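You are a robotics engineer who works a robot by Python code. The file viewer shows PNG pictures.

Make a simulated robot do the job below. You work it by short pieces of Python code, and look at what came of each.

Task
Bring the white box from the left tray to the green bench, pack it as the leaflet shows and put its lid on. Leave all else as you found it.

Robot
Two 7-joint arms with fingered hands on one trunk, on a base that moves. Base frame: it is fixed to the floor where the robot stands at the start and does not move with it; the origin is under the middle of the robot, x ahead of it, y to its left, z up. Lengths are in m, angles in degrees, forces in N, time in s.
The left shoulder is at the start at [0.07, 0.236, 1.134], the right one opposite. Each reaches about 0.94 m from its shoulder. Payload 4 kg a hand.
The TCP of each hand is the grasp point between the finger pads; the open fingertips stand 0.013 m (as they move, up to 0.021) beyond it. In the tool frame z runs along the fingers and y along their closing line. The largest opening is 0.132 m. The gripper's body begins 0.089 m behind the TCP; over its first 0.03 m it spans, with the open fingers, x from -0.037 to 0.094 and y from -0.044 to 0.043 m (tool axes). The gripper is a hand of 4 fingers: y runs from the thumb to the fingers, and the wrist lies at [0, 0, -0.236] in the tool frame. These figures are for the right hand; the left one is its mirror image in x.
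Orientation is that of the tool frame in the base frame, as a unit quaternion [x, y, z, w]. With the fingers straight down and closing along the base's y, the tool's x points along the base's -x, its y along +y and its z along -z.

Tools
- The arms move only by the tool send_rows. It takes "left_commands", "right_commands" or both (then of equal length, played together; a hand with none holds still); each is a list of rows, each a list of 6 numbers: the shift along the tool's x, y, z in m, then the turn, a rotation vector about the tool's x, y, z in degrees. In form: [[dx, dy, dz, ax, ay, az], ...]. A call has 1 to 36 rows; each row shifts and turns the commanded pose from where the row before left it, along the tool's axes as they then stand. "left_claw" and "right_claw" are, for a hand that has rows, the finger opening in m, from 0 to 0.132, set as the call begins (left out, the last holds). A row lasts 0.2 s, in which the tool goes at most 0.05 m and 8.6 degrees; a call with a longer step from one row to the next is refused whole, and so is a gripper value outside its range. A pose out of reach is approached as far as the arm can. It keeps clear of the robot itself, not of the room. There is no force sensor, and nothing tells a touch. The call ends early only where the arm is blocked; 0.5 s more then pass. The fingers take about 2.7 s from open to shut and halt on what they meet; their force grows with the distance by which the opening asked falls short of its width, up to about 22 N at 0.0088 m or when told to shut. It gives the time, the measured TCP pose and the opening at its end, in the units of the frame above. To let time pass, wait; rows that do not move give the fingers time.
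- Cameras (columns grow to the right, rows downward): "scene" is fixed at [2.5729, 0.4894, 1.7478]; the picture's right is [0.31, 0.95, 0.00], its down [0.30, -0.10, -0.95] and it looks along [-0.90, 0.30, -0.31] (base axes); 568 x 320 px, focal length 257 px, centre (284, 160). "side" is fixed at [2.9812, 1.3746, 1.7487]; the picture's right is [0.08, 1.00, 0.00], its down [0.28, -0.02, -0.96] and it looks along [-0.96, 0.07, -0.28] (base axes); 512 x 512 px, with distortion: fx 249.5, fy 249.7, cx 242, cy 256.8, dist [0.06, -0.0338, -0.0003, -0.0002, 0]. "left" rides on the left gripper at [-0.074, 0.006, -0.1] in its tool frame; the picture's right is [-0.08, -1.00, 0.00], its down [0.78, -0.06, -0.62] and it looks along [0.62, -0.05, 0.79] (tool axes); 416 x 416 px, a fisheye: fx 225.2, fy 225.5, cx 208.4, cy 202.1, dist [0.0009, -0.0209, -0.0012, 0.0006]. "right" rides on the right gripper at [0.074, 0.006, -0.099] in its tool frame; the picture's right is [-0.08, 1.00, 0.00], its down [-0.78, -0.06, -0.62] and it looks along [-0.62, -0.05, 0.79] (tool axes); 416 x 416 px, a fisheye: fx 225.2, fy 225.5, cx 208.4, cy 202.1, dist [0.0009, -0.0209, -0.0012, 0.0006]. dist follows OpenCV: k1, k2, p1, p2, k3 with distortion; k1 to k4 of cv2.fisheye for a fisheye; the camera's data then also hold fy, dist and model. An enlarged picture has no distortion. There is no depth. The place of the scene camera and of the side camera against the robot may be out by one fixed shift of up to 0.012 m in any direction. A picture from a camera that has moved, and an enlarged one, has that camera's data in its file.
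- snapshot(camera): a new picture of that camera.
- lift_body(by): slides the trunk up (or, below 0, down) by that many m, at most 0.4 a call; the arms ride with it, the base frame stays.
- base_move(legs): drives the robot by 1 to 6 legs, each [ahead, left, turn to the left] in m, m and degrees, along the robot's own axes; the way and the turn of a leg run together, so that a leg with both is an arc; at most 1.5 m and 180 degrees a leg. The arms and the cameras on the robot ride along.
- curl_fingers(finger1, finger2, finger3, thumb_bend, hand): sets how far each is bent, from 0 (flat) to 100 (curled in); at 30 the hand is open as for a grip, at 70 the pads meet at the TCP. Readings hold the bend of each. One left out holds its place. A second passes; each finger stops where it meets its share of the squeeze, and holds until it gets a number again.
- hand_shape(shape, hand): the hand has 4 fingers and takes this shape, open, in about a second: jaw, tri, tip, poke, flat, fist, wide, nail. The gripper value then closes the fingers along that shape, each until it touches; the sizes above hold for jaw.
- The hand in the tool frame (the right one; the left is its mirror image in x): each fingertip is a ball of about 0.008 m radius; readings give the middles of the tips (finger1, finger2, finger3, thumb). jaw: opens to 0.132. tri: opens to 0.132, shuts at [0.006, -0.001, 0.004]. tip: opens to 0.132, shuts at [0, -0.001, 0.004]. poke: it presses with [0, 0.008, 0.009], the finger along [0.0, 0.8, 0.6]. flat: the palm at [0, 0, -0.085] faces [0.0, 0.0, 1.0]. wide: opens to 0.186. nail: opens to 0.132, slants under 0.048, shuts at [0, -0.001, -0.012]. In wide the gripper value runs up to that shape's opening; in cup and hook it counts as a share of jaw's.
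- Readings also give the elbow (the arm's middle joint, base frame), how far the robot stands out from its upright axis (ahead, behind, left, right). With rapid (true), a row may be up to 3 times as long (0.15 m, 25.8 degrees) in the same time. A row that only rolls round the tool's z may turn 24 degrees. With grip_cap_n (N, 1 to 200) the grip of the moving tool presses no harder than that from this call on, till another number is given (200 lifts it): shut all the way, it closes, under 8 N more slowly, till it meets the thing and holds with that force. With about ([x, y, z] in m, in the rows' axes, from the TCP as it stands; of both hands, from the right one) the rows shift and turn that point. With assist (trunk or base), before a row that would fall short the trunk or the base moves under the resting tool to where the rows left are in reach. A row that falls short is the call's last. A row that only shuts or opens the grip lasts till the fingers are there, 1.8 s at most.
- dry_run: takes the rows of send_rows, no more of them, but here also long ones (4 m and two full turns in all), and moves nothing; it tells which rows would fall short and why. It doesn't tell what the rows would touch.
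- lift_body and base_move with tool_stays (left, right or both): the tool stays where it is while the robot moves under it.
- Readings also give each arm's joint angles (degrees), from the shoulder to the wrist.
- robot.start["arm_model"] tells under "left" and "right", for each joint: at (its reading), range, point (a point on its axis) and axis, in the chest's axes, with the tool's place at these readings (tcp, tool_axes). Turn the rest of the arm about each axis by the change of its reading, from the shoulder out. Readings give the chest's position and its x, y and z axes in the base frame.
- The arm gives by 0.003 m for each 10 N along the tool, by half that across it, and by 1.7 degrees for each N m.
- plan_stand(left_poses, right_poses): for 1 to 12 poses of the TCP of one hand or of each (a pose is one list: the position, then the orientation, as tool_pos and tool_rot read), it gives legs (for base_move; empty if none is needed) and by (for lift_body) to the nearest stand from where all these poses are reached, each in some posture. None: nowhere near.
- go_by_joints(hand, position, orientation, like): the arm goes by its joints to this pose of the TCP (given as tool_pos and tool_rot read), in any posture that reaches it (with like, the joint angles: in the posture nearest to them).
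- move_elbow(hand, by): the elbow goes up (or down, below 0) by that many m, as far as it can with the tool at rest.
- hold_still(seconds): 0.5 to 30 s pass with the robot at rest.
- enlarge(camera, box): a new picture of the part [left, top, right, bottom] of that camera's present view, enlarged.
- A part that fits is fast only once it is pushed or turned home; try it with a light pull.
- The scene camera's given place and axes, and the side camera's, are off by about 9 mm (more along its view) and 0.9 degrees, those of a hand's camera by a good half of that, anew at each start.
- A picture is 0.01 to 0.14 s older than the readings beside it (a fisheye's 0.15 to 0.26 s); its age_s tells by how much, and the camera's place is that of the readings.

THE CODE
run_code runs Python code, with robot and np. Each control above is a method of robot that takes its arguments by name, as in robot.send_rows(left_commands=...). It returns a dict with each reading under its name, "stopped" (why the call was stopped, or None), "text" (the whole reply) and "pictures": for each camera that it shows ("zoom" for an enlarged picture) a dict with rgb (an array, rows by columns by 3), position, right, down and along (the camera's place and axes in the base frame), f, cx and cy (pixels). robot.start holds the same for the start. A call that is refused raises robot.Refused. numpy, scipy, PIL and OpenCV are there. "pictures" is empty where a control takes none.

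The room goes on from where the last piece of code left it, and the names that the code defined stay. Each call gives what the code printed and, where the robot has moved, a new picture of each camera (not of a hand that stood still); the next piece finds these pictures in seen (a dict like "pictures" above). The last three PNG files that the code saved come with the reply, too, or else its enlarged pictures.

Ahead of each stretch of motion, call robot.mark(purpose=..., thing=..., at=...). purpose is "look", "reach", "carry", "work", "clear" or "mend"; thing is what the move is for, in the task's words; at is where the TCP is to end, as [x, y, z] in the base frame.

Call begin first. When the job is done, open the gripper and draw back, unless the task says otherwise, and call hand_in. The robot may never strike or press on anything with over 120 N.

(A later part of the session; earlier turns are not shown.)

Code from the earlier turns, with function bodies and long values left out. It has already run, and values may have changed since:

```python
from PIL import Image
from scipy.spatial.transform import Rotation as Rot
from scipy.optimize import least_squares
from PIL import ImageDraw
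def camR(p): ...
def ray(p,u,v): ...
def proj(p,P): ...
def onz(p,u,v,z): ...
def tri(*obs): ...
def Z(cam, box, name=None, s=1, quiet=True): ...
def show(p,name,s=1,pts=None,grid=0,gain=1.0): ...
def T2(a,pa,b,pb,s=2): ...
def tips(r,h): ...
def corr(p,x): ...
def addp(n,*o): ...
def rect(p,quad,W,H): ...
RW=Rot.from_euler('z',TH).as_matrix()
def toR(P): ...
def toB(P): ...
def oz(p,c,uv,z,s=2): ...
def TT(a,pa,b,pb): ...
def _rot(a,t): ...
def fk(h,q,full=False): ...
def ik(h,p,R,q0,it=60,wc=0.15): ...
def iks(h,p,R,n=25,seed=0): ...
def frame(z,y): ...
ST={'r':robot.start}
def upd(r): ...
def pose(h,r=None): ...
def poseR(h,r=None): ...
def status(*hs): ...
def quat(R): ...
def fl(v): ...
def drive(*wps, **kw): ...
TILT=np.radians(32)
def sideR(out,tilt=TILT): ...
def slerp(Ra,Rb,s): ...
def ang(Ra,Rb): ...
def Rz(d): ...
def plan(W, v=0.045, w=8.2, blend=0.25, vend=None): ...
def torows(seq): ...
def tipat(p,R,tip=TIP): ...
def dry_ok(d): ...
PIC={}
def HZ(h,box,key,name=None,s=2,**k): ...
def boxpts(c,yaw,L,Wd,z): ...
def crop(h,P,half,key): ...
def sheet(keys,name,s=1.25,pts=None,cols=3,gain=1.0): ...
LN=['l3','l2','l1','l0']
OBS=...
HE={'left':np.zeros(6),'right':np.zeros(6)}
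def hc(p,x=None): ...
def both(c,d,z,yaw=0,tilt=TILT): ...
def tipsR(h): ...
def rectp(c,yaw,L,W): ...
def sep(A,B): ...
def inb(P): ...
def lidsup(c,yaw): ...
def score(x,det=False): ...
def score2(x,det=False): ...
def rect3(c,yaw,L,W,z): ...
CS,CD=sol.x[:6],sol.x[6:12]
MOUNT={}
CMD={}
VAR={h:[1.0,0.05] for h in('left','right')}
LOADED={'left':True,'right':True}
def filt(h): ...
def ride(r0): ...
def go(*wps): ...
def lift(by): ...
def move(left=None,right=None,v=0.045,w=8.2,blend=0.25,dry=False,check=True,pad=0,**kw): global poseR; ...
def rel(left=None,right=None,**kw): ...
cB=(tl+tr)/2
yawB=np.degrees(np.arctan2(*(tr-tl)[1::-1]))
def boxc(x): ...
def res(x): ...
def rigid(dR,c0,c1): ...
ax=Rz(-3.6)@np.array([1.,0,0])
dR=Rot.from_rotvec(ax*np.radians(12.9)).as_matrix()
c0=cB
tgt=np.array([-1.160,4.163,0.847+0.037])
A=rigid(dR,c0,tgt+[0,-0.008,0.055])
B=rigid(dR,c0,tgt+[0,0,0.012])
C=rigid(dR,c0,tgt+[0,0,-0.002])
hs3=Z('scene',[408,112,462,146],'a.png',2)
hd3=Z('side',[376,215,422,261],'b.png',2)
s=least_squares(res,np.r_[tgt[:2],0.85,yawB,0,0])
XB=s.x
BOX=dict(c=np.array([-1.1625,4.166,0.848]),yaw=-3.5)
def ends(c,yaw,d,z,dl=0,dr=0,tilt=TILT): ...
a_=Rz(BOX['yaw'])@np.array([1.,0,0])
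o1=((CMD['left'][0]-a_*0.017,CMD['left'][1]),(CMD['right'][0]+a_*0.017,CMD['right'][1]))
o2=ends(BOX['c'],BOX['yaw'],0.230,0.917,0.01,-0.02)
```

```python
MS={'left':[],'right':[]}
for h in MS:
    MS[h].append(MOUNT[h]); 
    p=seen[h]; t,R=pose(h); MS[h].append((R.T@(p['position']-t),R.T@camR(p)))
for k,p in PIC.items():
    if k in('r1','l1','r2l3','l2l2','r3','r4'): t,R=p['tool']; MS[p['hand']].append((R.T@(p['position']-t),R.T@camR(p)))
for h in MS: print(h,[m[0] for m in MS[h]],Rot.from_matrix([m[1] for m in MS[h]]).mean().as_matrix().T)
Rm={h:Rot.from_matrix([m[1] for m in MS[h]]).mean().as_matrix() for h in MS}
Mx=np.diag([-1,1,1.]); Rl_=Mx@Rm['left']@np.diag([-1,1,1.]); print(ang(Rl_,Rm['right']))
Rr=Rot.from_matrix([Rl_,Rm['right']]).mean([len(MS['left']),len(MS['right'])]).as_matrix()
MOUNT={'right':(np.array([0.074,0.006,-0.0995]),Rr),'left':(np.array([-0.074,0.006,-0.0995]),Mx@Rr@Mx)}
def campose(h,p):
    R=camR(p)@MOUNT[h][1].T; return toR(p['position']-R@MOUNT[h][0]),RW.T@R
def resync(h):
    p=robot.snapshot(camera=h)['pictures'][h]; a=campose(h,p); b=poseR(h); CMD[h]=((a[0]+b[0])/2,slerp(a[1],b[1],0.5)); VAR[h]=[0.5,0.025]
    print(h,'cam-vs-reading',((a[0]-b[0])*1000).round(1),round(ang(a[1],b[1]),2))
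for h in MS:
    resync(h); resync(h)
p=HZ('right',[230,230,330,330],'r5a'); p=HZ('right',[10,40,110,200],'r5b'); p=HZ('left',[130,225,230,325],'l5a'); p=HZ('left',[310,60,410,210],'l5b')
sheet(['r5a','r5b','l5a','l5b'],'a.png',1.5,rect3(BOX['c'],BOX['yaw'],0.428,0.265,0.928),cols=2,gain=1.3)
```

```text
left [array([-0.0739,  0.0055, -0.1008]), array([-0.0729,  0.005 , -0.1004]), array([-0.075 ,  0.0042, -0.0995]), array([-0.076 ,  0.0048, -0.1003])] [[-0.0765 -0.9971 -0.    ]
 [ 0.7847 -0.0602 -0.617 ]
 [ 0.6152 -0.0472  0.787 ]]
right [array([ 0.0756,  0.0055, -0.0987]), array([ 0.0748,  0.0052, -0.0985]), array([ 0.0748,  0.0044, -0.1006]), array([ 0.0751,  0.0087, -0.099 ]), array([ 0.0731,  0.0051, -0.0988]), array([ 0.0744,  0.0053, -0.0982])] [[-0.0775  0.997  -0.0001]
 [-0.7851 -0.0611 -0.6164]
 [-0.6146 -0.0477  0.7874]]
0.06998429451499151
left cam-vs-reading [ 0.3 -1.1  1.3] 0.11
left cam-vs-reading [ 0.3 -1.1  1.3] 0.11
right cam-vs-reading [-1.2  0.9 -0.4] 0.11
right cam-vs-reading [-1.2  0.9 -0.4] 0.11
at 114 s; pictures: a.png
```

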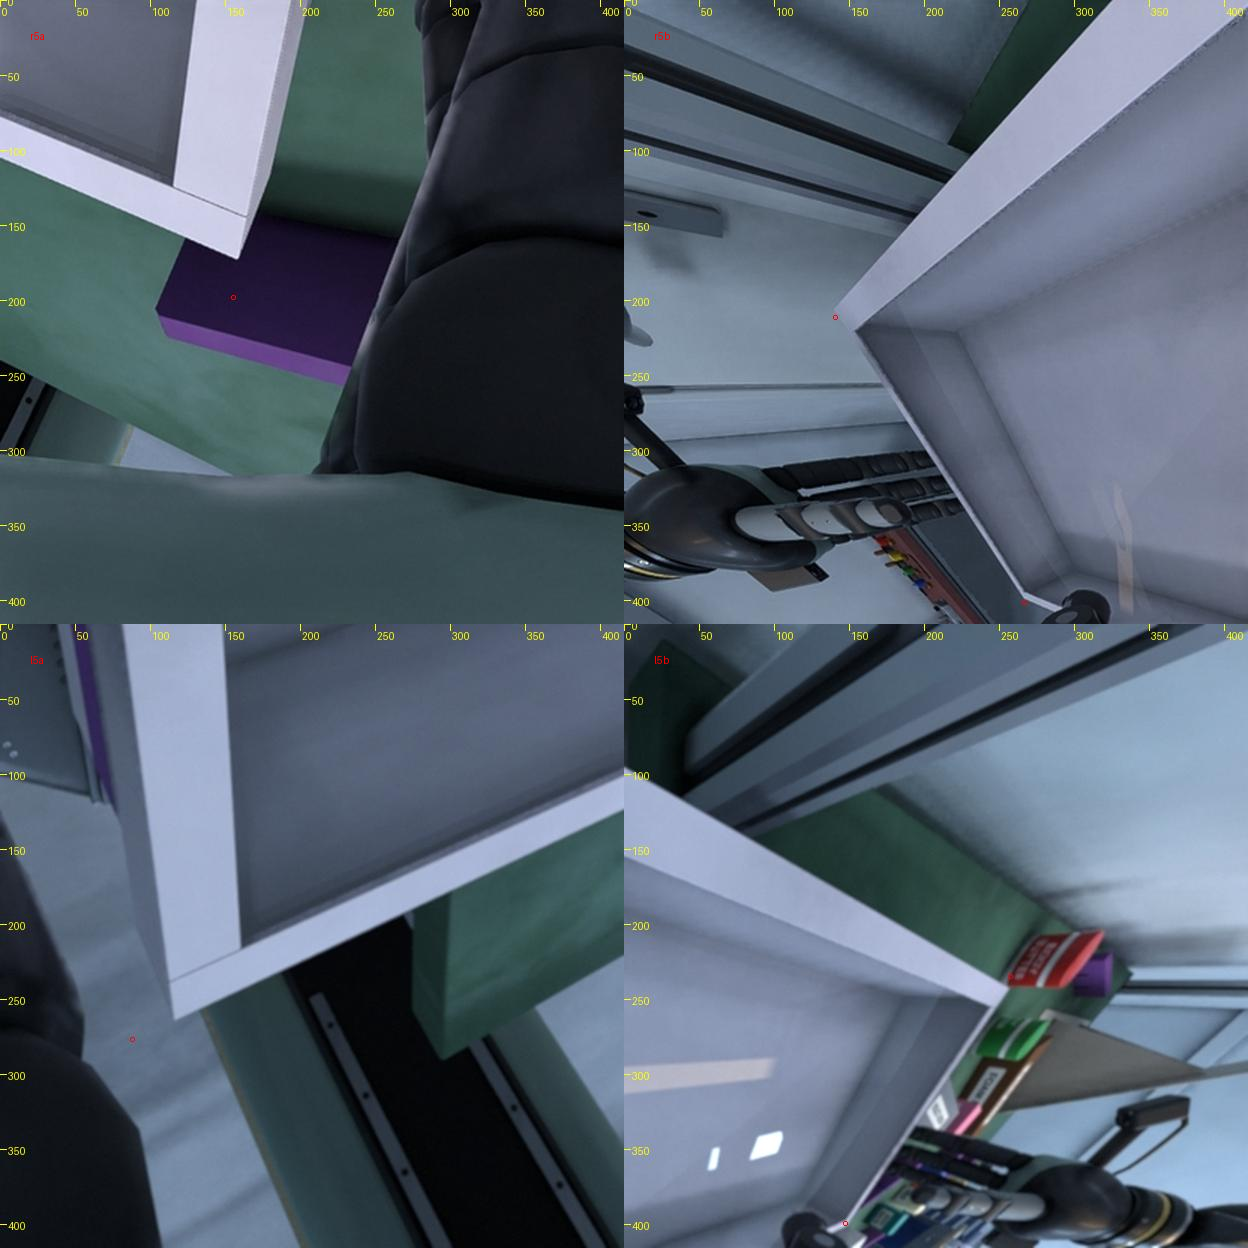

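```python
STN={}
def station(p):
    h=p['hand']; key=(h,tuple(np.round(p['position'],4)))
    if key not in STN:
        a=campose(h,p); t,R=p['tool']; STN[key]=((a[0]+toR(t))/2,slerp(a[1],RW.T@R,0.5))
    return key
def HZ(h,box,key,name=None,s=2,**k):
    p=dict(Z(h,box)) if box is not None else dict(robot.snapshot(camera=h)['pictures'][h])
    p['tool']=pose(h); p['hand']=h; PIC[key]=p; sk=(h,tuple(np.round(p['position'],4)))
    if sk not in STN:
        a=campose(h,p); b=poseR(h); m=((a[0]+b[0])/2,slerp(a[1],b[1],0.5)); c=CMD[h]
        if LOADED[h] or np.linalg.norm(m[0]-c[0])>0.004: STN[sk]=m
        else:
            vp,vr=VAR[h]; kp=vp/(vp+1); kr=vr/(vr+0.05); CMD[h]=(c[0]+kp*(a[0]-c[0]),slerp(c[1],a[1],kr)); VAR[h]=[vp*(1-kp),vr*(1-kr)]; STN[sk]=CMD[h]
    if name: show(cam(p),name,s,**k)
    return p
def cam(p,he=None,dx=None):
    if isinstance(p,str): p=PIC[p]
    if 'hand' not in p:
        q=corr(p,CS if abs(p['position'][0]-2.5729)<0.01 else CD); q['position']=toR(q['position'])
        for k in('right','down','along'): q[k]=toR(q[k])
        return q
    h=p['hand']; he=HE[h] if he is None else he; t,R=STN[station(p)]
    if dx is not None: t=t+dx[:3]; R=Rot.from_rotvec(np.radians(dx[3:])).as_matrix()@R
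    Rc=R@Rot.from_rotvec(np.radians(he[3:])).as_matrix()@MOUNT[h][1]; q=dict(p); q['position']=t+R@(MOUNT[h][0]+he[:3]); q['right'],q['down'],q['along']=Rc.T
    return q
def sheet(keys,name,s=1.25,pts=None,cols=3,gain=1.0,segs=None):
    ims=[]
    for k in keys:
        c=cam(k); im=draw(c,s,pts,segs,gain); ImageDraw.Draw(im).text((30,30),k,fill=(255,0,0)); ims.append(im)
    w=max(i.width for i in ims); h_=max(i.height for i in ims); rows=(len(ims)+cols-1)//cols; S=Image.new('RGB',(w*min(cols,len(ims)),h_*rows))
    for i,im in enumerate(ims): S.paste(im,((i%cols)*w,(i//cols)*h_))
    S.save(name)
def draw(c,s,pts=None,segs=None,gain=1.0,gamma=0.75):
    a=(255*np.clip(c['rgb']/255*gain,0,1)**gamma).astype(np.uint8); im=Image.fromarray(a); im=im.resize((int(im.width*s),int(im.height*s)),Image.LANCZOS); d=ImageDraw.Draw(im)
    front=lambda P:((np.atleast_2d(P)-c['position'])@c['along']>(0.005 if c.get('model')!='fisheye' else -0.01))
    if segs is not None:
        for A,B in segs:
            P=np.linspace(A,B,max(int(np.linalg.norm(np.array(A)-B)/0.004),2)); P=P[front(P)]
            if len(P):
                for u,v in proj(c,P): 
                    if abs(u)<5000 and abs(v)<5000: d.rectangle([u*s-0.5,v*s-0.5,u*s+0.5,v*s+0.5],fill=(255,0,0))
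    if pts is not None:
        P=np.atleast_2d(pts); P=P[front(P)]
        if len(P):
            for u,v in proj(c,P):
                if abs(u)<5000 and abs(v)<5000: d.ellipse([u*s-3,v*s-3,u*s+3,v*s+3],outline=(255,0,0))
    return im
def R3(c,yaw,L,W,z): return np.c_[rectp(c,yaw,L,W),np.full(4,z)]
def loop(P): return [(P[i],P[(i+1)%len(P)]) for i in range(len(P))]
# observations: (picture, pixel at scale 1, name)
OB2=[(k,(uv[0]/2,uv[1]/2),'T%d'%LN.index(n)) for k,uv,n in OBS]
OB2+=[(k,(u/1.5,v/1.5),n) for k,(u,v),n in(('r5a',(238,260),'B1'),('r5b',(835-624,311),'B3'),('r5b',(1024-624,598),'B0'),('l5a',(175,1020-624),'B0'),('l5b',(1012-624,990-624),'B2'),('l5b',(847-624,1229-624),'B1'))]
def bundle(OBL,model,m0,prior,verbose=True):
    sk=sorted({station(PIC[k]) for k,_,_ in OBL}); n=len(m0)
    def res(x):
        he={'left':x[:6],'right':x[6:12]}; M=model(x[12:12+n]); D=x[12+n:].reshape(-1,6); r=[]; cc={}
        for k,uv,nm in OBL:
            if k not in cc: cc[k]=cam(k,he[PIC[k]['hand']],D[sk.index(station(PIC[k]))])
            r+=list((proj(cc[k],M[nm])[0]-uv)/1.2)
        return np.r_[r,x[:3]/0.003,x[3:6]/0.35,x[6:9]/0.003,x[9:12]/0.35,prior(x[12:12+n]),(D/[0.0007,0.0007,0.0007,0.12,0.12,0.12]).ravel()]
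    s=least_squares(res,np.r_[HE['left'],HE['right'],m0,np.zeros(6*len(sk))],loss='soft_l1',f_scale=2.0); sd=np.sqrt(np.diag(np.linalg.pinv(s.jac.T@s.jac)))
    if verbose:
        print('HE',s.x[:6],s.x[6:12]); print('sd',sd[:12]); print('model',s.x[12:12+n]); print('sd',sd[12:12+n])
        print([(o[0],o[2],e.round(1).tolist()) for o,e in zip(OBL,s.fun[:2*len(OBL)].reshape(-1,2)) if np.abs(e).max()>1.8])
    return s.x[:6],s.x[6:12],s.x[12:12+n]
def model(m):
    M={'T%d'%i:P for i,P in enumerate(boxpts(m[0:3],m[3],m[8],m[9],0))}; M.update({'B%d'%i:P for i,P in enumerate(R3(m[4:6],m[7],m[8],m[9],m[6]))}); return M
m0=np.array([0.8304,0.2348,1.0566,-0.2,-1.1625,4.167,0.928,-3.5,0.428,0.265])
a,b,m=bundle(OB2,model,m0,lambda m:(m-m0)/[0.008,0.004,0.003,0.5,0.01,0.01,0.004,0.5,0.003,0.003]); HE['left'],HE['right']=a,b
print('L1 end',onz(cam('r5a'),157/1.5,310/1.5,0.888),onz(cam('r5a'),166/1.5,335/1.5,0.888),'bench corner',onz(cam('l5a'),443/1.5,(1059-624)/1.5,0.848))
```

```text
HE [-0.002   0.0045 -0.0006 -0.159   0.1377 -0.288 ] [-0.0026 -0.0004 -0.0038 -0.3428 -0.1819  0.0553]
sd [0.0016 0.0022 0.0017 0.1506 0.2065 0.1936 0.0012 0.0012 0.002  0.1331 0.1676 0.1759]
model [ 0.8302  0.2354  1.0565 -0.3288 -1.1586  4.1649  0.926  -3.8993  0.4268  0.264 ]
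sd [0.001  0.001  0.0018 0.1833 0.0012 0.0013 0.0018 0.2599 0.0018 0.0012]
[]
L1 end [-0.9848  3.9225  0.888 ] [-0.9821  3.9115  0.888 ] bench corner [-1.2736  3.7648  0.848 ]
at 114 s; pictures: none, as the robot has not moved
```

```python
BOX=dict(c=np.array([-1.1586,4.165,0.8465]),yaw=-3.9)
g=ends(BOX['c'],BOX['yaw'],0.2175,0.9155,0.01,-0.02)
robot.mark(purpose='reach',thing='lid',at=fl(toB(g[1][0])))
LOADED.update(left=True,right=True)
move(left=[g[0]],right=[g[1]],v=0.005,pad=1); print(tipsR('left'),tipsR('right'),ST['r']['left_bend'],ST['r']['right_bend'])
robot.mark(purpose='carry',thing='lid',at=fl(toB([-1.06,3.87,0.90])))
rel(left=[0,0,0.04],right=[0,0,0.04],v=0.012); print(tipsR('left'),tipsR('right'),ST['r']['left_bend'],ST['r']['right_bend'])
hs3=Z('scene',[408,112,462,146],'a.png',2); hd3=Z('side',[376,215,422,261],'b.png',2)
```

```text
left 6 rows, off [-2.6  1.6 -2.1] mm 0.9 deg w 0.132
right 6 rows, off [ 2.7 -0.6 -0.5] mm 0.42 deg w 0.1322
[[-1.3779  4.2147  0.914 ]
 [-1.3794  4.1908  0.9137]
 [-1.3807  4.1686  0.9134]
 [-1.2512  4.183   0.9934]] [[-0.9373  4.1525  0.9154]
 [-0.9392  4.1298  0.9144]
 [-0.9404  4.1062  0.9138]
 [-1.0664  4.1381  0.9957]] [29.0, 29.0, 29.0, 29.0] [29.0, 29.0, 29.0, 29.0]
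left 5 rows, off [-3.6  1.9 -2.3] mm 0.9 deg w 0.1319
right 5 rows, off [ 3.   0.5 -1.1] mm 0.32 deg w 0.1322
[[-1.3774  4.2142  0.9549]
 [-1.3784  4.192   0.9536]
 [-1.3811  4.1694  0.954 ]
 [-1.2521  4.1833  1.0332]] [[-0.9381  4.1531  0.9548]
 [-0.94    4.1311  0.9556]
 [-0.9409  4.1081  0.9552]
 [-1.0661  4.1392  1.0352]] [30.0, 30.0, 30.0, 29.0] [30.0, 29.0, 30.0, 29.0]
at 117 s; pictures: scene, right, left, side, a.png, b.png
```

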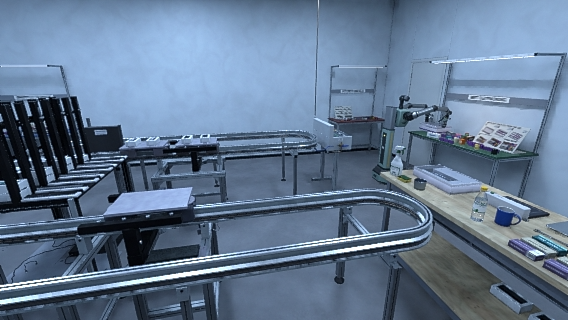

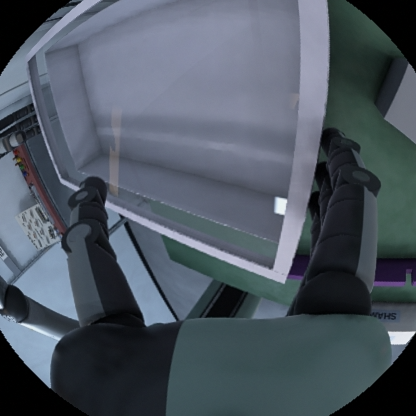

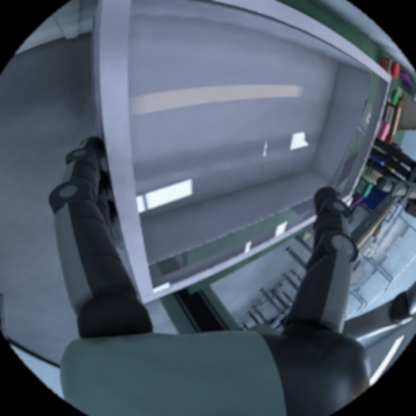

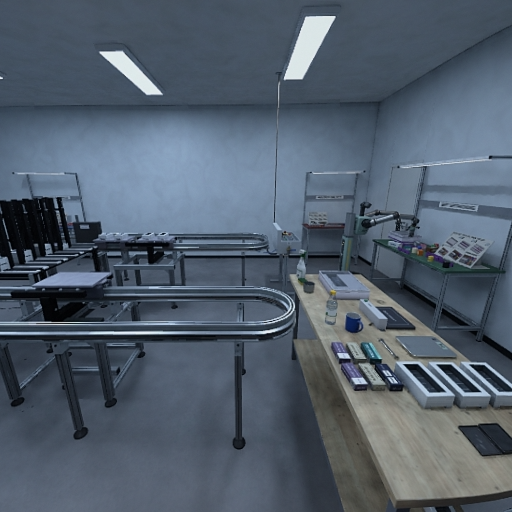

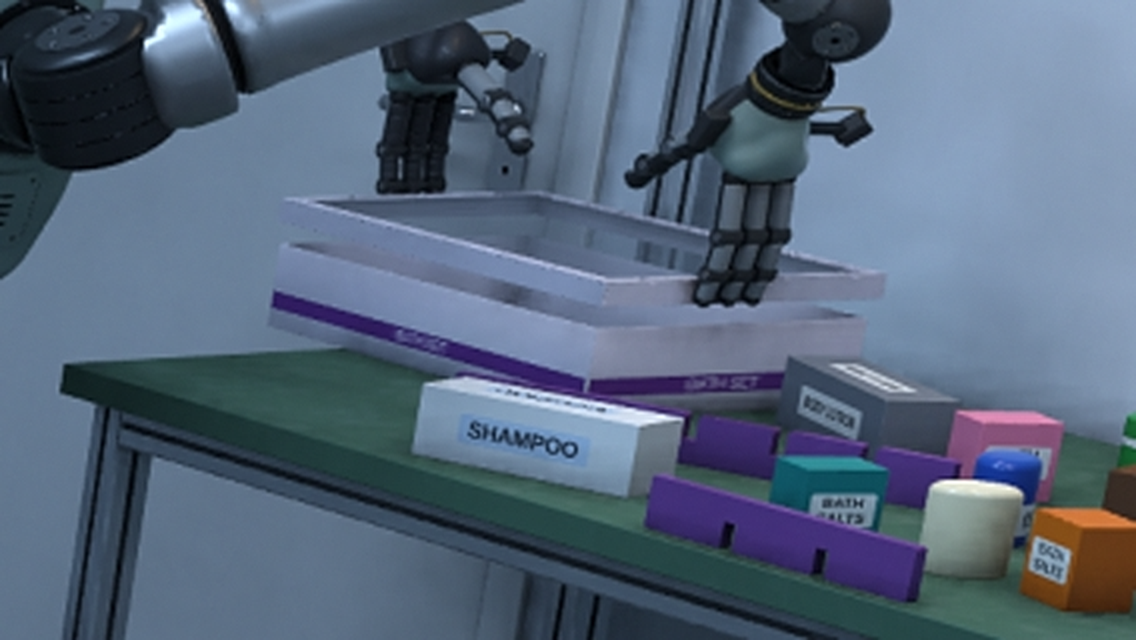

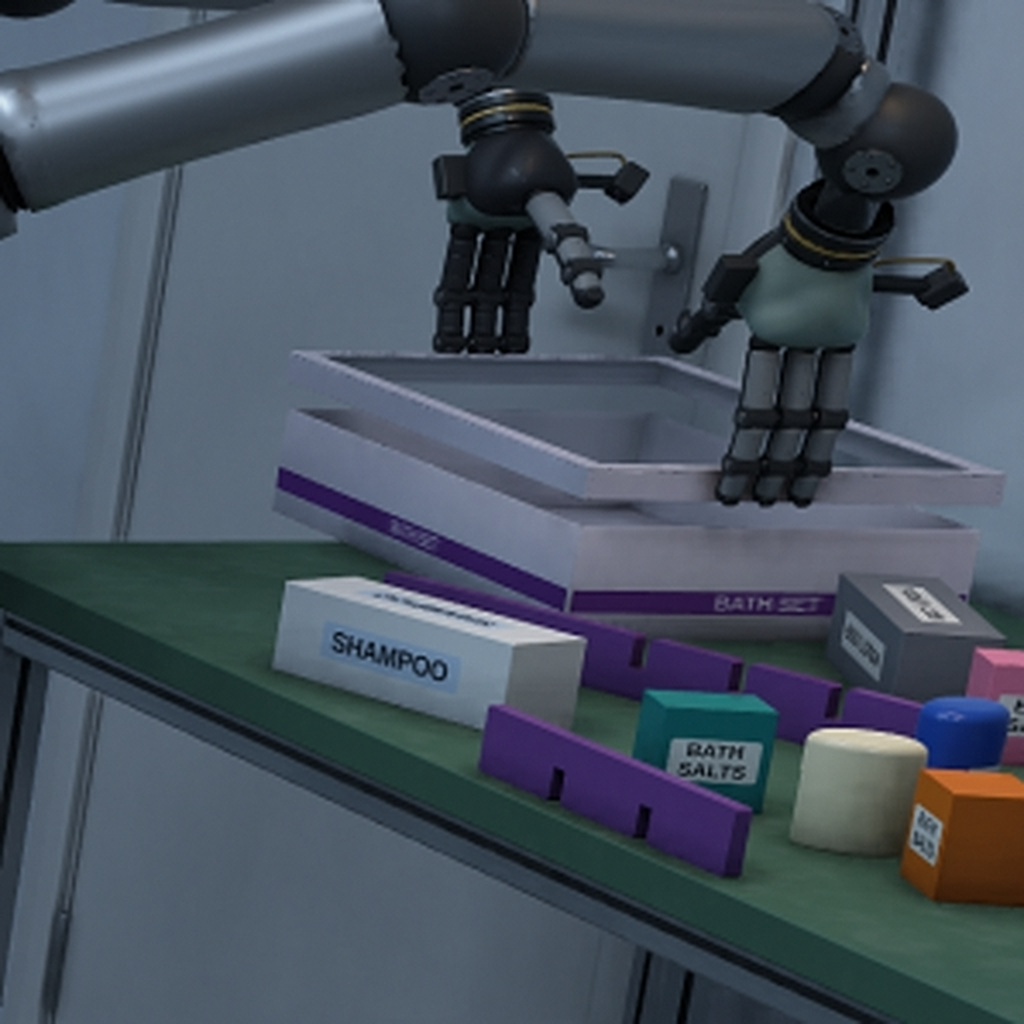

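```python
d=np.array([-1.210+1.1586,3.902-4.165,0])
rel(left=[d+[0,0,0.002],d+[0,0,-0.078],d+[0,0,-0.092]],right=[d+[0,0,0.002],d+[0,0,-0.078],d+[0,0,-0.092]],v=[0.035,0.025,0.007],blend=0.15)
print(tipsR('left'),tipsR('right'),ST['r']['left_bend'],ST['r']['right_bend']); status()
hs3=Z('scene',[402,118,452,148],'a.png',2); hd3=Z('side',[368,222,412,266],'b.png',2)
```

```text
left 14 rows, off [-5.2  1.2 -2.4] mm 0.96 deg w 0.1316
right 14 rows, off [ 2.9 -0.7  0.3] mm 0.64 deg w 0.1321
[[-1.4305  3.9505  0.8629]
 [-1.4315  3.9283  0.8615]
 [-1.4342  3.9056  0.862 ]
 [-1.3043  3.9187  0.9402]] [[-0.9894  3.889   0.8646]
 [-0.9912  3.8669  0.8654]
 [-0.9922  3.844   0.8649]
 [-1.1178  3.8747  0.9431]] [30.0, 30.0, 30.0, 30.0] [30.0, 30.0, 30.0, 30.0]
t 120.7 base(room) [-1.1917  3.4367] 86.45 chest z 1.1531
left [-1.3716  3.9238  0.9046] y [-0.8546  0.0606 -0.5158] z [ 0.5145 -0.0355 -0.8567] w 0.1316 bend [30.0, 30.0, 30.0, 30.0] 
    q [119.4, 64.0, -122.4, 117.0, -52.9, 27.0, -121.8] elb [-1.7144  3.7065  1.224 ]
right [-1.0514  3.8706  0.9073] y [ 0.8519 -0.0578 -0.5205] z [-0.5193  0.0346 -0.8539] w 0.1321 bend [30.0, 30.0, 30.0, 30.0] 
    q [120.5, 54.7, -123.7, 126.4, -42.7, 19.0, -104.4] elb [-0.6742  3.6762  1.2516]
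at 121 s; pictures: scene, right, left, side, a.png, b.png
```

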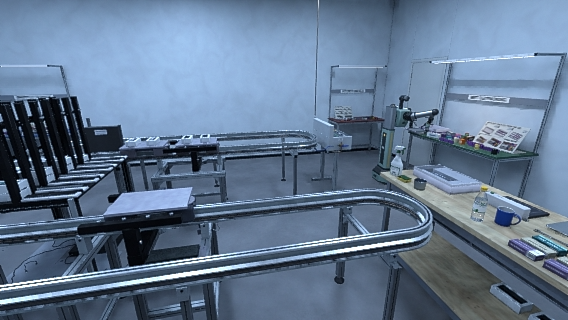

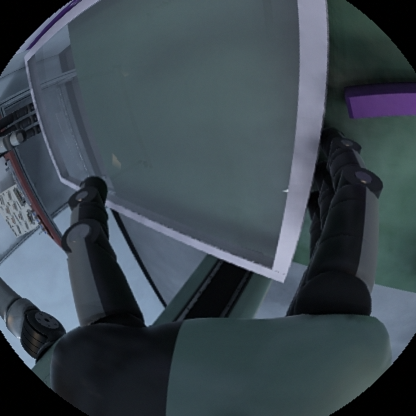

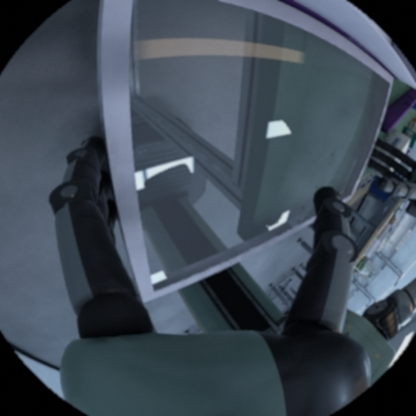

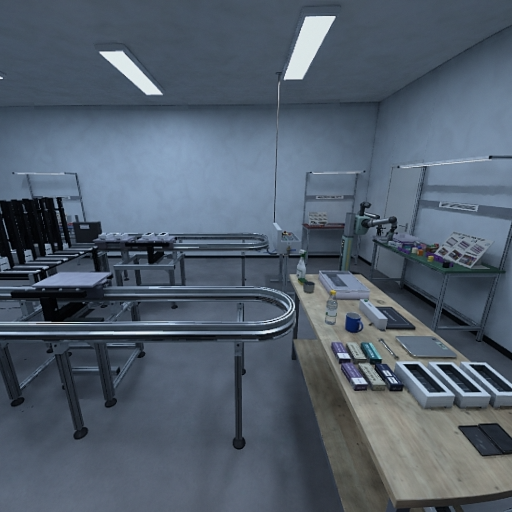

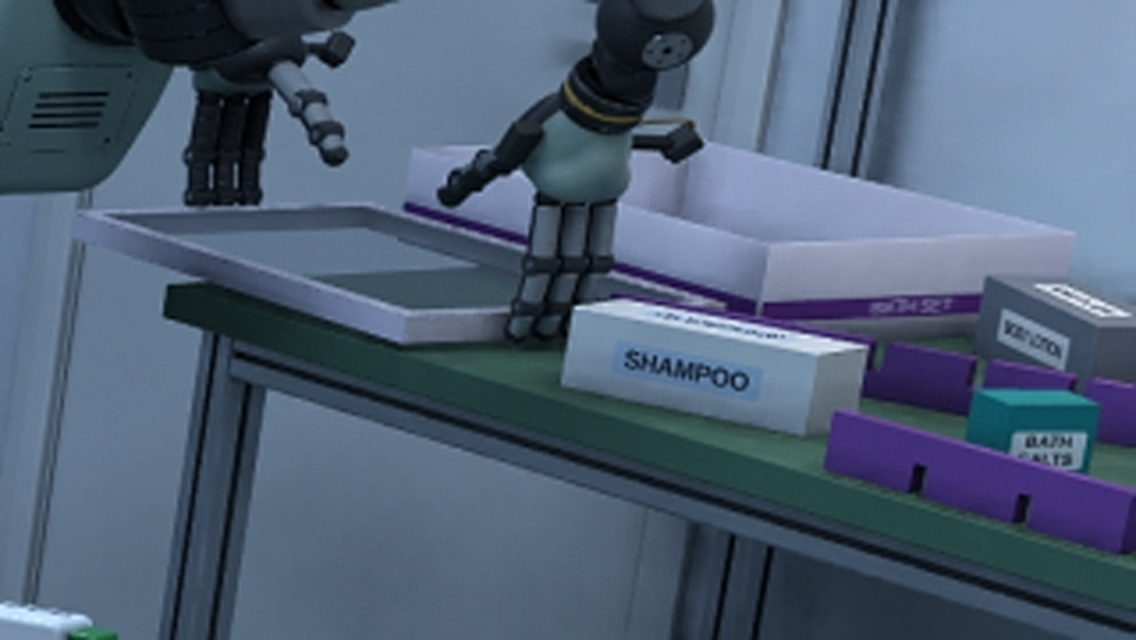

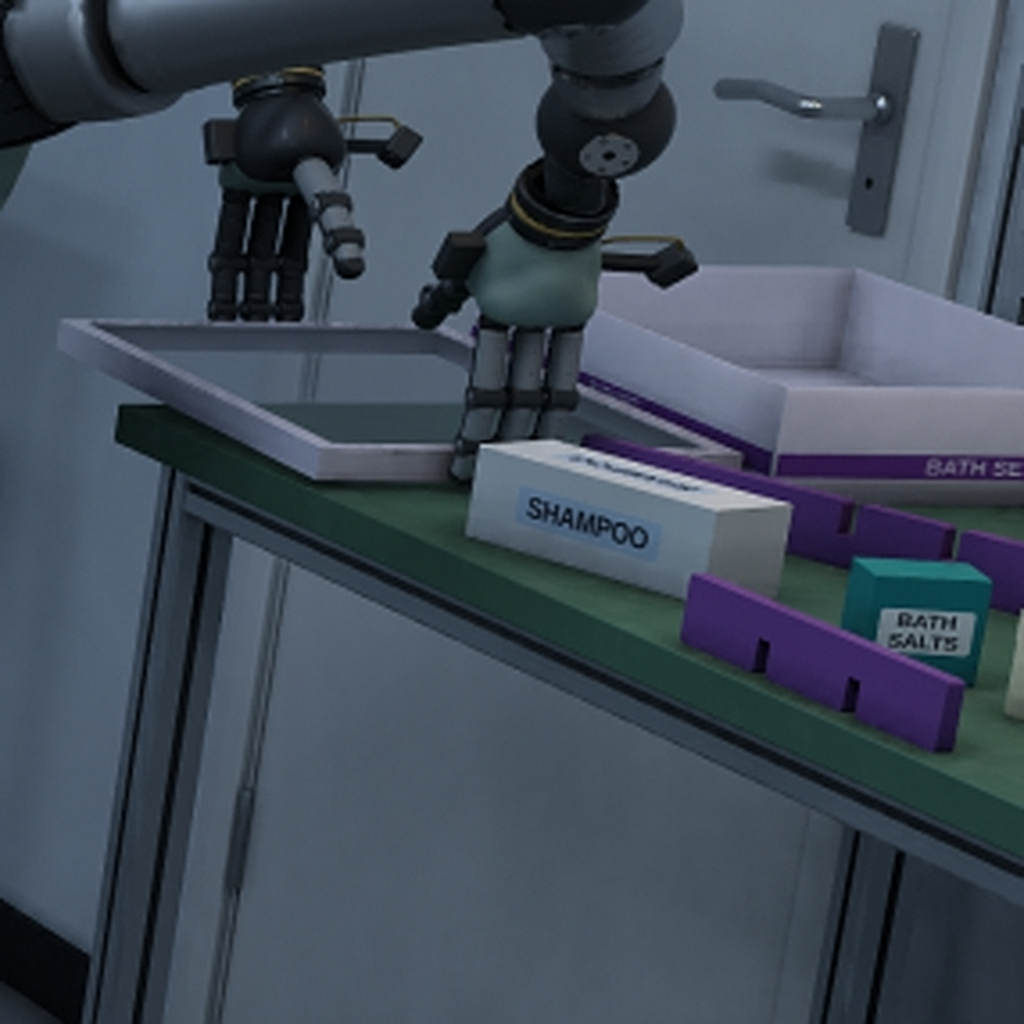

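```python
a_=Rz(-3.9)@np.array([1.,0,0])
rel(left=[0,0.003,-0.004],right=[0,0.003,-0.007],v=0.003)
print(tipsR('left')[1],tipsR('right')[1])
robot.mark(purpose='clear',thing='lid',at=fl(toB(CMD['right'][0]+a_*0.01+[0,0,0.05])))
LOADED.update(left=False,right=False); VAR['left']=[2.,0.04]; VAR['right']=[2.,0.04]
rel(left=[-a_*0.010,-a_*0.014+[0,0,0.07]],right=[a_*0.009,a_*0.011+[0,0,0.07]],v=[0.004,0.03]); status()
hs3=Z('scene',[402,118,452,148],'a.png',2)
```

```text
left 4 rows, off [-3.2  0.5 -2.3] mm 0.88 deg w 0.132
right 4 rows, off [ 2.7 -2.3  1.4] mm 0.9 deg w 0.1321
[-1.4294  3.9305  0.8576] [-0.9927  3.868   0.8593]
left 6 rows, off [-0.2  0.8 -2.5] mm 0.39 deg w 0.1321
right 6 rows, off [2.8 1.4 0.5] mm 0.2 deg w 0.1322
t 124.3 base(room) [-1.1917  3.4367] 86.45 chest z 1.1525
left [-1.3805  3.9274  0.9705] y [-0.8492  0.0603 -0.5246] z [ 0.5233 -0.0367 -0.8513] w 0.1321 bend [30.0, 30.0, 30.0, 30.0] 
    q [125.6, 64.8, -118.1, 115.0, -60.5, 34.6, -121.6] elb [-1.7188  3.6914  1.2459]
right [-1.0405  3.875   0.9705] y [ 0.846  -0.0552 -0.5304] z [-0.5293  0.0336 -0.8478] w 0.1322 bend [30.0, 30.0, 30.0, 30.0] 
    q [128.2, 56.8, -120.9, 125.8, -47.1, 27.8, -102.1] elb [-0.6682  3.6535  1.2727]
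at 124 s; pictures: scene, right, left, side, a.png
```

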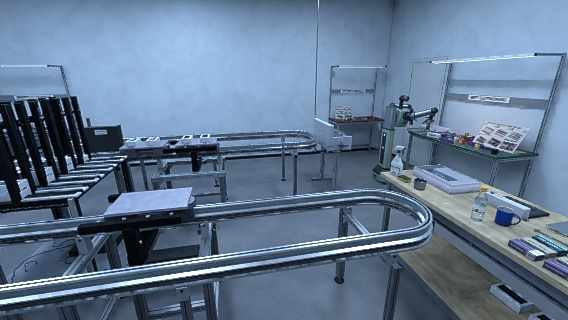

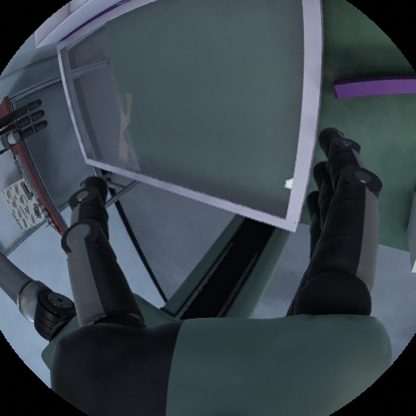

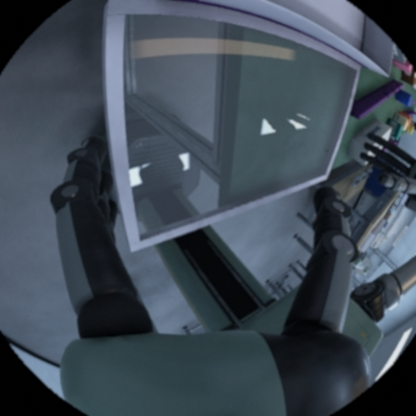

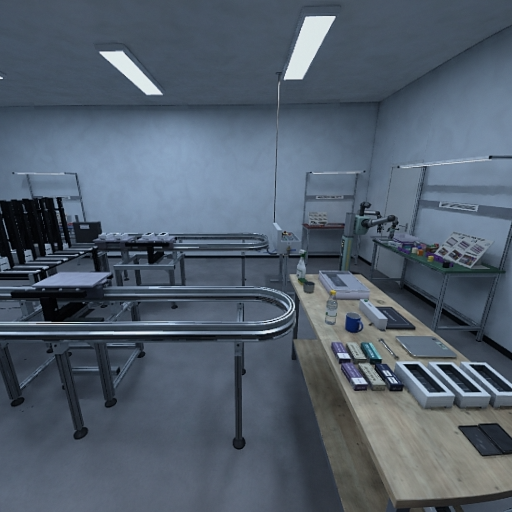

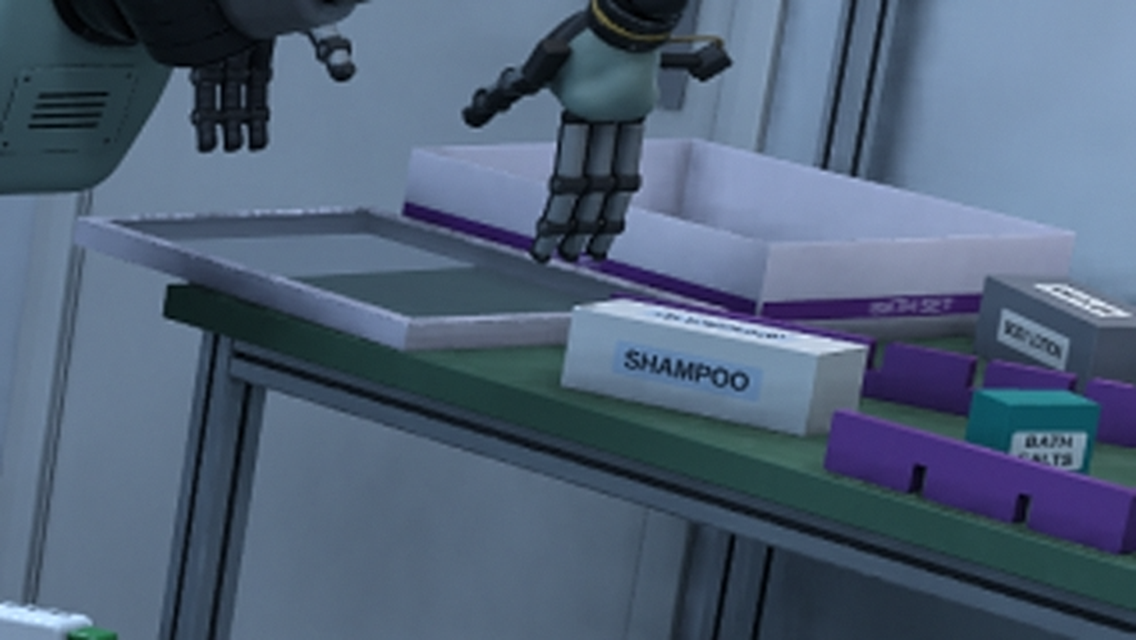

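```python
import time
LID=dict(c=np.array([-1.211,3.903]),yaw=-3.9)
LP=R3(LID['c'],LID['yaw'],0.427,0.264,0.871)
def crop(h,P,half,key):
    HZ(h,None,'_f'); u,v=proj(cam('_f'),P)[0]; u=int(np.clip(u,half,416-half)); v=int(np.clip(v,half,416-half))
    return HZ(h,[u-half,v-half,u+half,v+half],key)
crop('right',LP[1],35,'r6_1'); crop('right',LP[0],35,'r6_0'); crop('right',LP[3],35,'r6_3')
crop('left',LP[0],35,'l6_0'); crop('left',LP[1],35,'l6_1'); crop('left',LP[2],35,'l6_2')
sheet(['r6_1','r6_0','r6_3','l6_0','l6_1','l6_2'],'a.png',1,LP)
cd_=Z('side',[322,195,402,275]); 
b=ST['r']['robot x, y, heading']; B0=toR([b[0],b[1],0]); RB=Rz(b[2]+6.15)
pp=[B0+RB@np.array([x_,-0.11,z_]) for x_ in(-0.2,-0.1,0,0.1,0.2) for z_ in(0.85,1.0)]
draw(cam(cd_),2,pp).save('b.png')
```

```text
at 124 s; pictures: a.png, b.png
```

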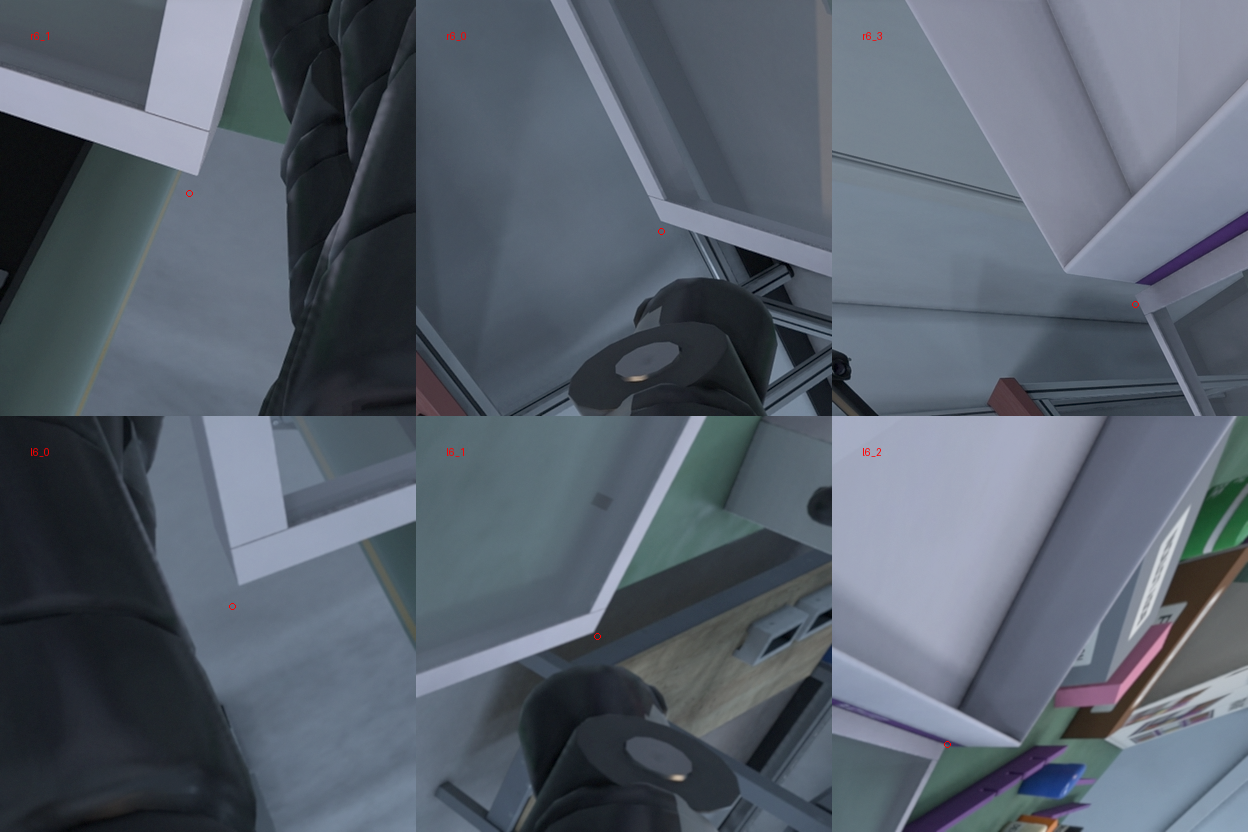

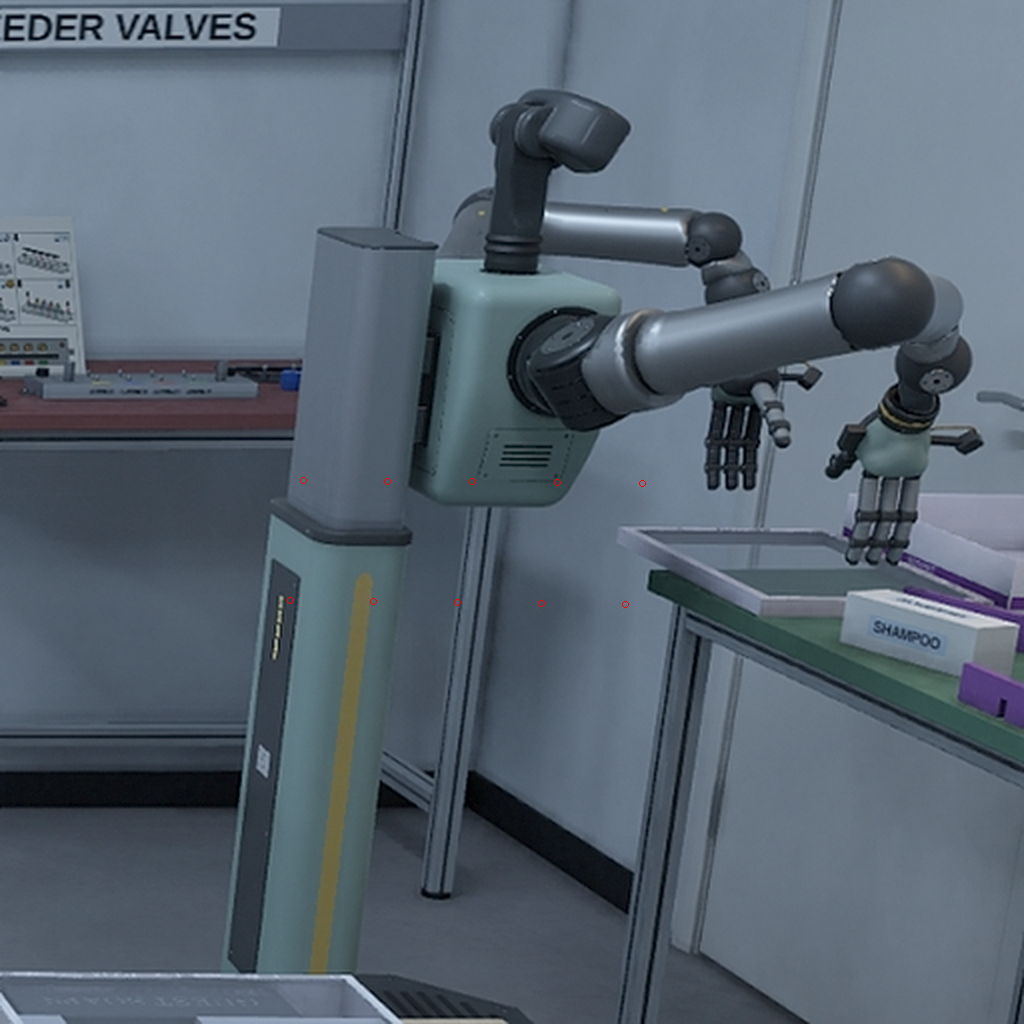

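```python
OB2+=[('r6_1',(197,175),'L1'),('r6_0',(245,221),'L0'),('l6_0',(239,169),'L0'),('l6_1',(180,214),'L1')]
def downR(yaw,tx=0,ty=0):
    # fingers down, tool y along yaw (deg); then turned about tool x and y
    return frame([0,0,-1],[np.cos(np.radians(yaw)),np.sin(np.radians(yaw)),0])@Rot.from_euler('XY',[tx,ty],degrees=True).as_matrix()
t0=time.time()
xs=np.arange(0.1,0.81,0.07); ys=np.arange(-0.9,0.46,0.09)
for dz in(-0.27,-0.42):
    print('dz',dz,'   y:',' '.join('%5.2f'%y for y in ys))
    for x_ in xs[::-1]:
        row=[]
        for y_ in ys:
            az=np.degrees(np.arctan2(y_+0.235,x_-0.067)); R=downR(az+180+20)
            q,e,mg=ik('right',np.array([x_,y_,dz]),R,[115,35,-120,80,-50,45,-30],it=45)
            row.append('%5.0f'%mg if e<0.002 else '    .')
        print('x %.2f        '%x_,' '.join(row))
print(time.time()-t0)
```

```text
dz -0.27    y: -0.90 -0.81 -0.72 -0.63 -0.54 -0.45 -0.36 -0.27 -0.18 -0.09 -0.00  0.09  0.18  0.27  0.36  0.45
x 0.80             .     .     .     .     .     .     .     .     .     .     .     .     .     .     .     .
x 0.73             .     .     .     .     .     .     .     .     .     .     .     .     .     .     .     .
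x 0.66             .     .     .     .     .     5     7     9    11    12    11     .     .     .     .     .
x 0.59             .     .     .     .     3     5     7    10    13    14    15     7     .     .     .     .
x 0.52             .     .     .     .     0     2     5     9    13    16    17    15     .     .     .     .
x 0.45             .     .     .     .     .     .     2     8    13    17    19    18     3     .     .     .
x 0.38             .     .     .     .     .     .     .     6     9    15    20    18     4     .     .     .
x 0.31             .     .     .     4     4     .     .     .     .     2    13    17     3     .     .     .
x 0.24             .     .    17    20    15     0     .     .     .     .     4    12     .     .     .     .
x 0.17             .    19    22    15     9     .     .     .     .     .     .     6     .     .     .     .
x 0.10            31    24    15     7     2     .     .     .     .     .     .     .     .     .     .     .
dz -0.42    y: -0.90 -0.81 -0.72 -0.63 -0.54 -0.45 -0.36 -0.27 -0.18 -0.09 -0.00  0.09  0.18  0.27  0.36  0.45
x 0.80             .     .     .     .     .     .     .     .     .     .     .     .     .     .     .     .
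x 0.73             .     .     .     .     .     .     .     .     .     .     .     .     .     .     .     .
x 0.66             .     .     .     .     .    16    14    14    15    15     6     .     .     .     .     .
x 0.59             .     .     .     .    13    14    14    15    16    16    16     4     .     .     .     .
x 0.52             .     .     .    13    13    13    14    15    16    17    17    14     .     .     .     .
x 0.45             .     .    13    13    12    12    12    14    15    17    18    17     1     .     .     .
x 0.38             .     6    13    13    13    12    11    12    14    17    18    16     2     .     .     .
x 0.31             .    14    16    16    16    14    11     7     7    13    18    13     1     .     .     .
x 0.24             0    18    21    23    23    11     1     .     .     3    14     8     .     .     .     .
x 0.17            10    24    27    29    18     5     .     .     .     .     8     0     .     .     .     .
x 0.10            20    28    27    21    15     1     .     .     .     .     .     .     .     .     .     .
15.64836072921753
at 124 s; pictures: none, as the robot has not moved
```

```python
def yawof(R): return np.degrees(np.arctan2(R[1,1],R[0,1]))
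def relyaw(h,R=None):
    # yaw of tool y against the robot's heading, unwrapped over the wrist's range
    R=CMD[h][1] if R is None else R; a=yawof(R)-(ST['r']['robot x, y, heading'][2]+6.15)
    return a
L1c=np.array([-0.790,3.982,0.85])
robot.mark(purpose='reach',thing='long divider',at=fl(toB(L1c+[0,0,0.12])))
lift(0.15); go((-1.02,3.48,86),(-0.91,3.59,84)); status()
pl,Rl=CMD['left']; pr,Rr_=CMD['right']
EL=(L1c+[0,0,0.13],downR(18.5-90)); ER=(np.array([-0.50,4.06,1.10]),downR(-90))
S=move(left=[EL],right=[ER],dry=True,left_claw=0.04)
print(ang(Rl,EL[1]),ang(Rr_,ER[1]),[round(yawof(s[1])) for s in S['left']],[round(yawof(s[1])) for s in S['right']])
```

```text
legs [[0.05451, -0.16852, -0.45], [0.11917, -0.1, -2.0]]
t 129.8 base(room) [-0.9089  3.5887] 83.35 chest z 1.302
left [-1.0746  4.0883  1.1207] y [-0.8454  0.1017 -0.5244] z [ 0.5208 -0.0617 -0.8515] w 0.1321 bend [30.0, 30.0, 30.0, 30.0] 
    q [126.5, 64.8, -119.4, 115.4, -59.8, 34.6, -121.3] elb [-1.4231  3.8678  1.3943]
right [-0.7397  4.0187  1.12  ] y [ 0.8418 -0.0922 -0.5319] z [-0.5286  0.059  -0.8468] w 0.1322 bend [30.0, 30.0, 30.0, 30.0] 
    q [128.0, 56.9, -120.8, 125.9, -47.1, 27.5, -102.2] elb [-0.3765  3.7825  1.4202]
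16 rows; every row is in reach
118.21416830425977 88.33316747973183 [173, 177, -174, -166, -158, -150, -142, -134, -127, -119, -112, -105, -97, -90, -83, -75, -72] [-7, -10, -16, -22, -28, -34, -39, -45, -50, -55, -61, -66, -71, -77, -82, -87, -90]
at 130 s; pictures: scene, right, left, side
```

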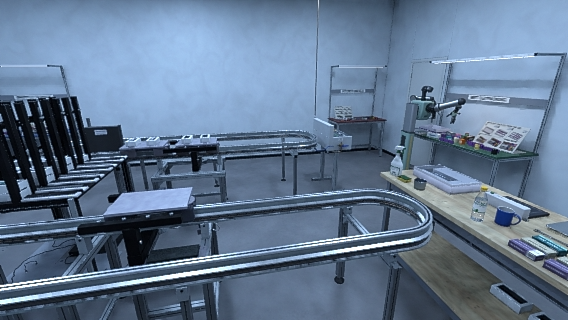

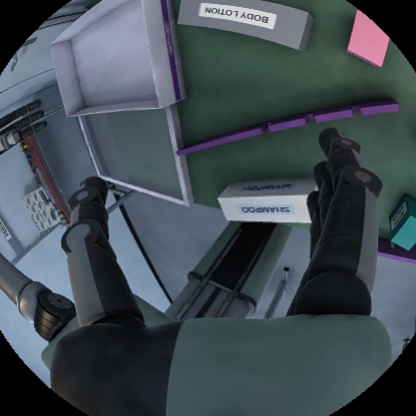

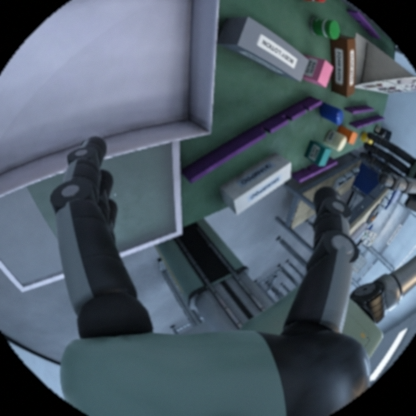

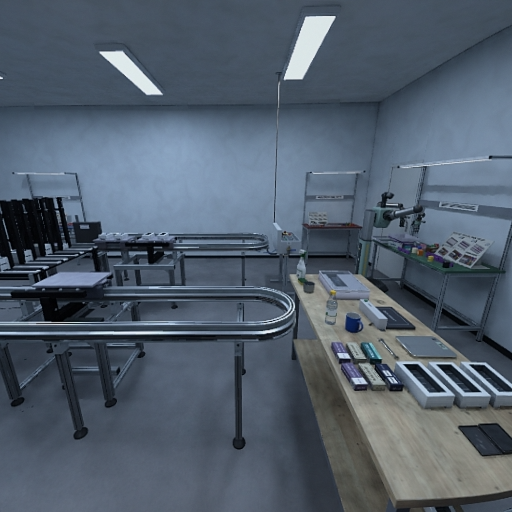

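```python
HZ('right',[45,0,205,160],'r7a'); HZ('right',[165,75,315,225],'r7b'); HZ('right',[290,15,416,141],'r7c')
HZ('left',[150,100,300,250],'l7a'); HZ('left',[210,0,350,140],'l7b'); HZ('left',[0,130,170,300],'l7c')
sheet(['r7a','r7b'],'a.png',2,cols=2); sheet(['r7c','l7a'],'b.png',2,cols=2); sheet(['l7b','l7c'],'c.png',2,cols=2)
```

```text
at 130 s; pictures: a.png, b.png, c.png
```

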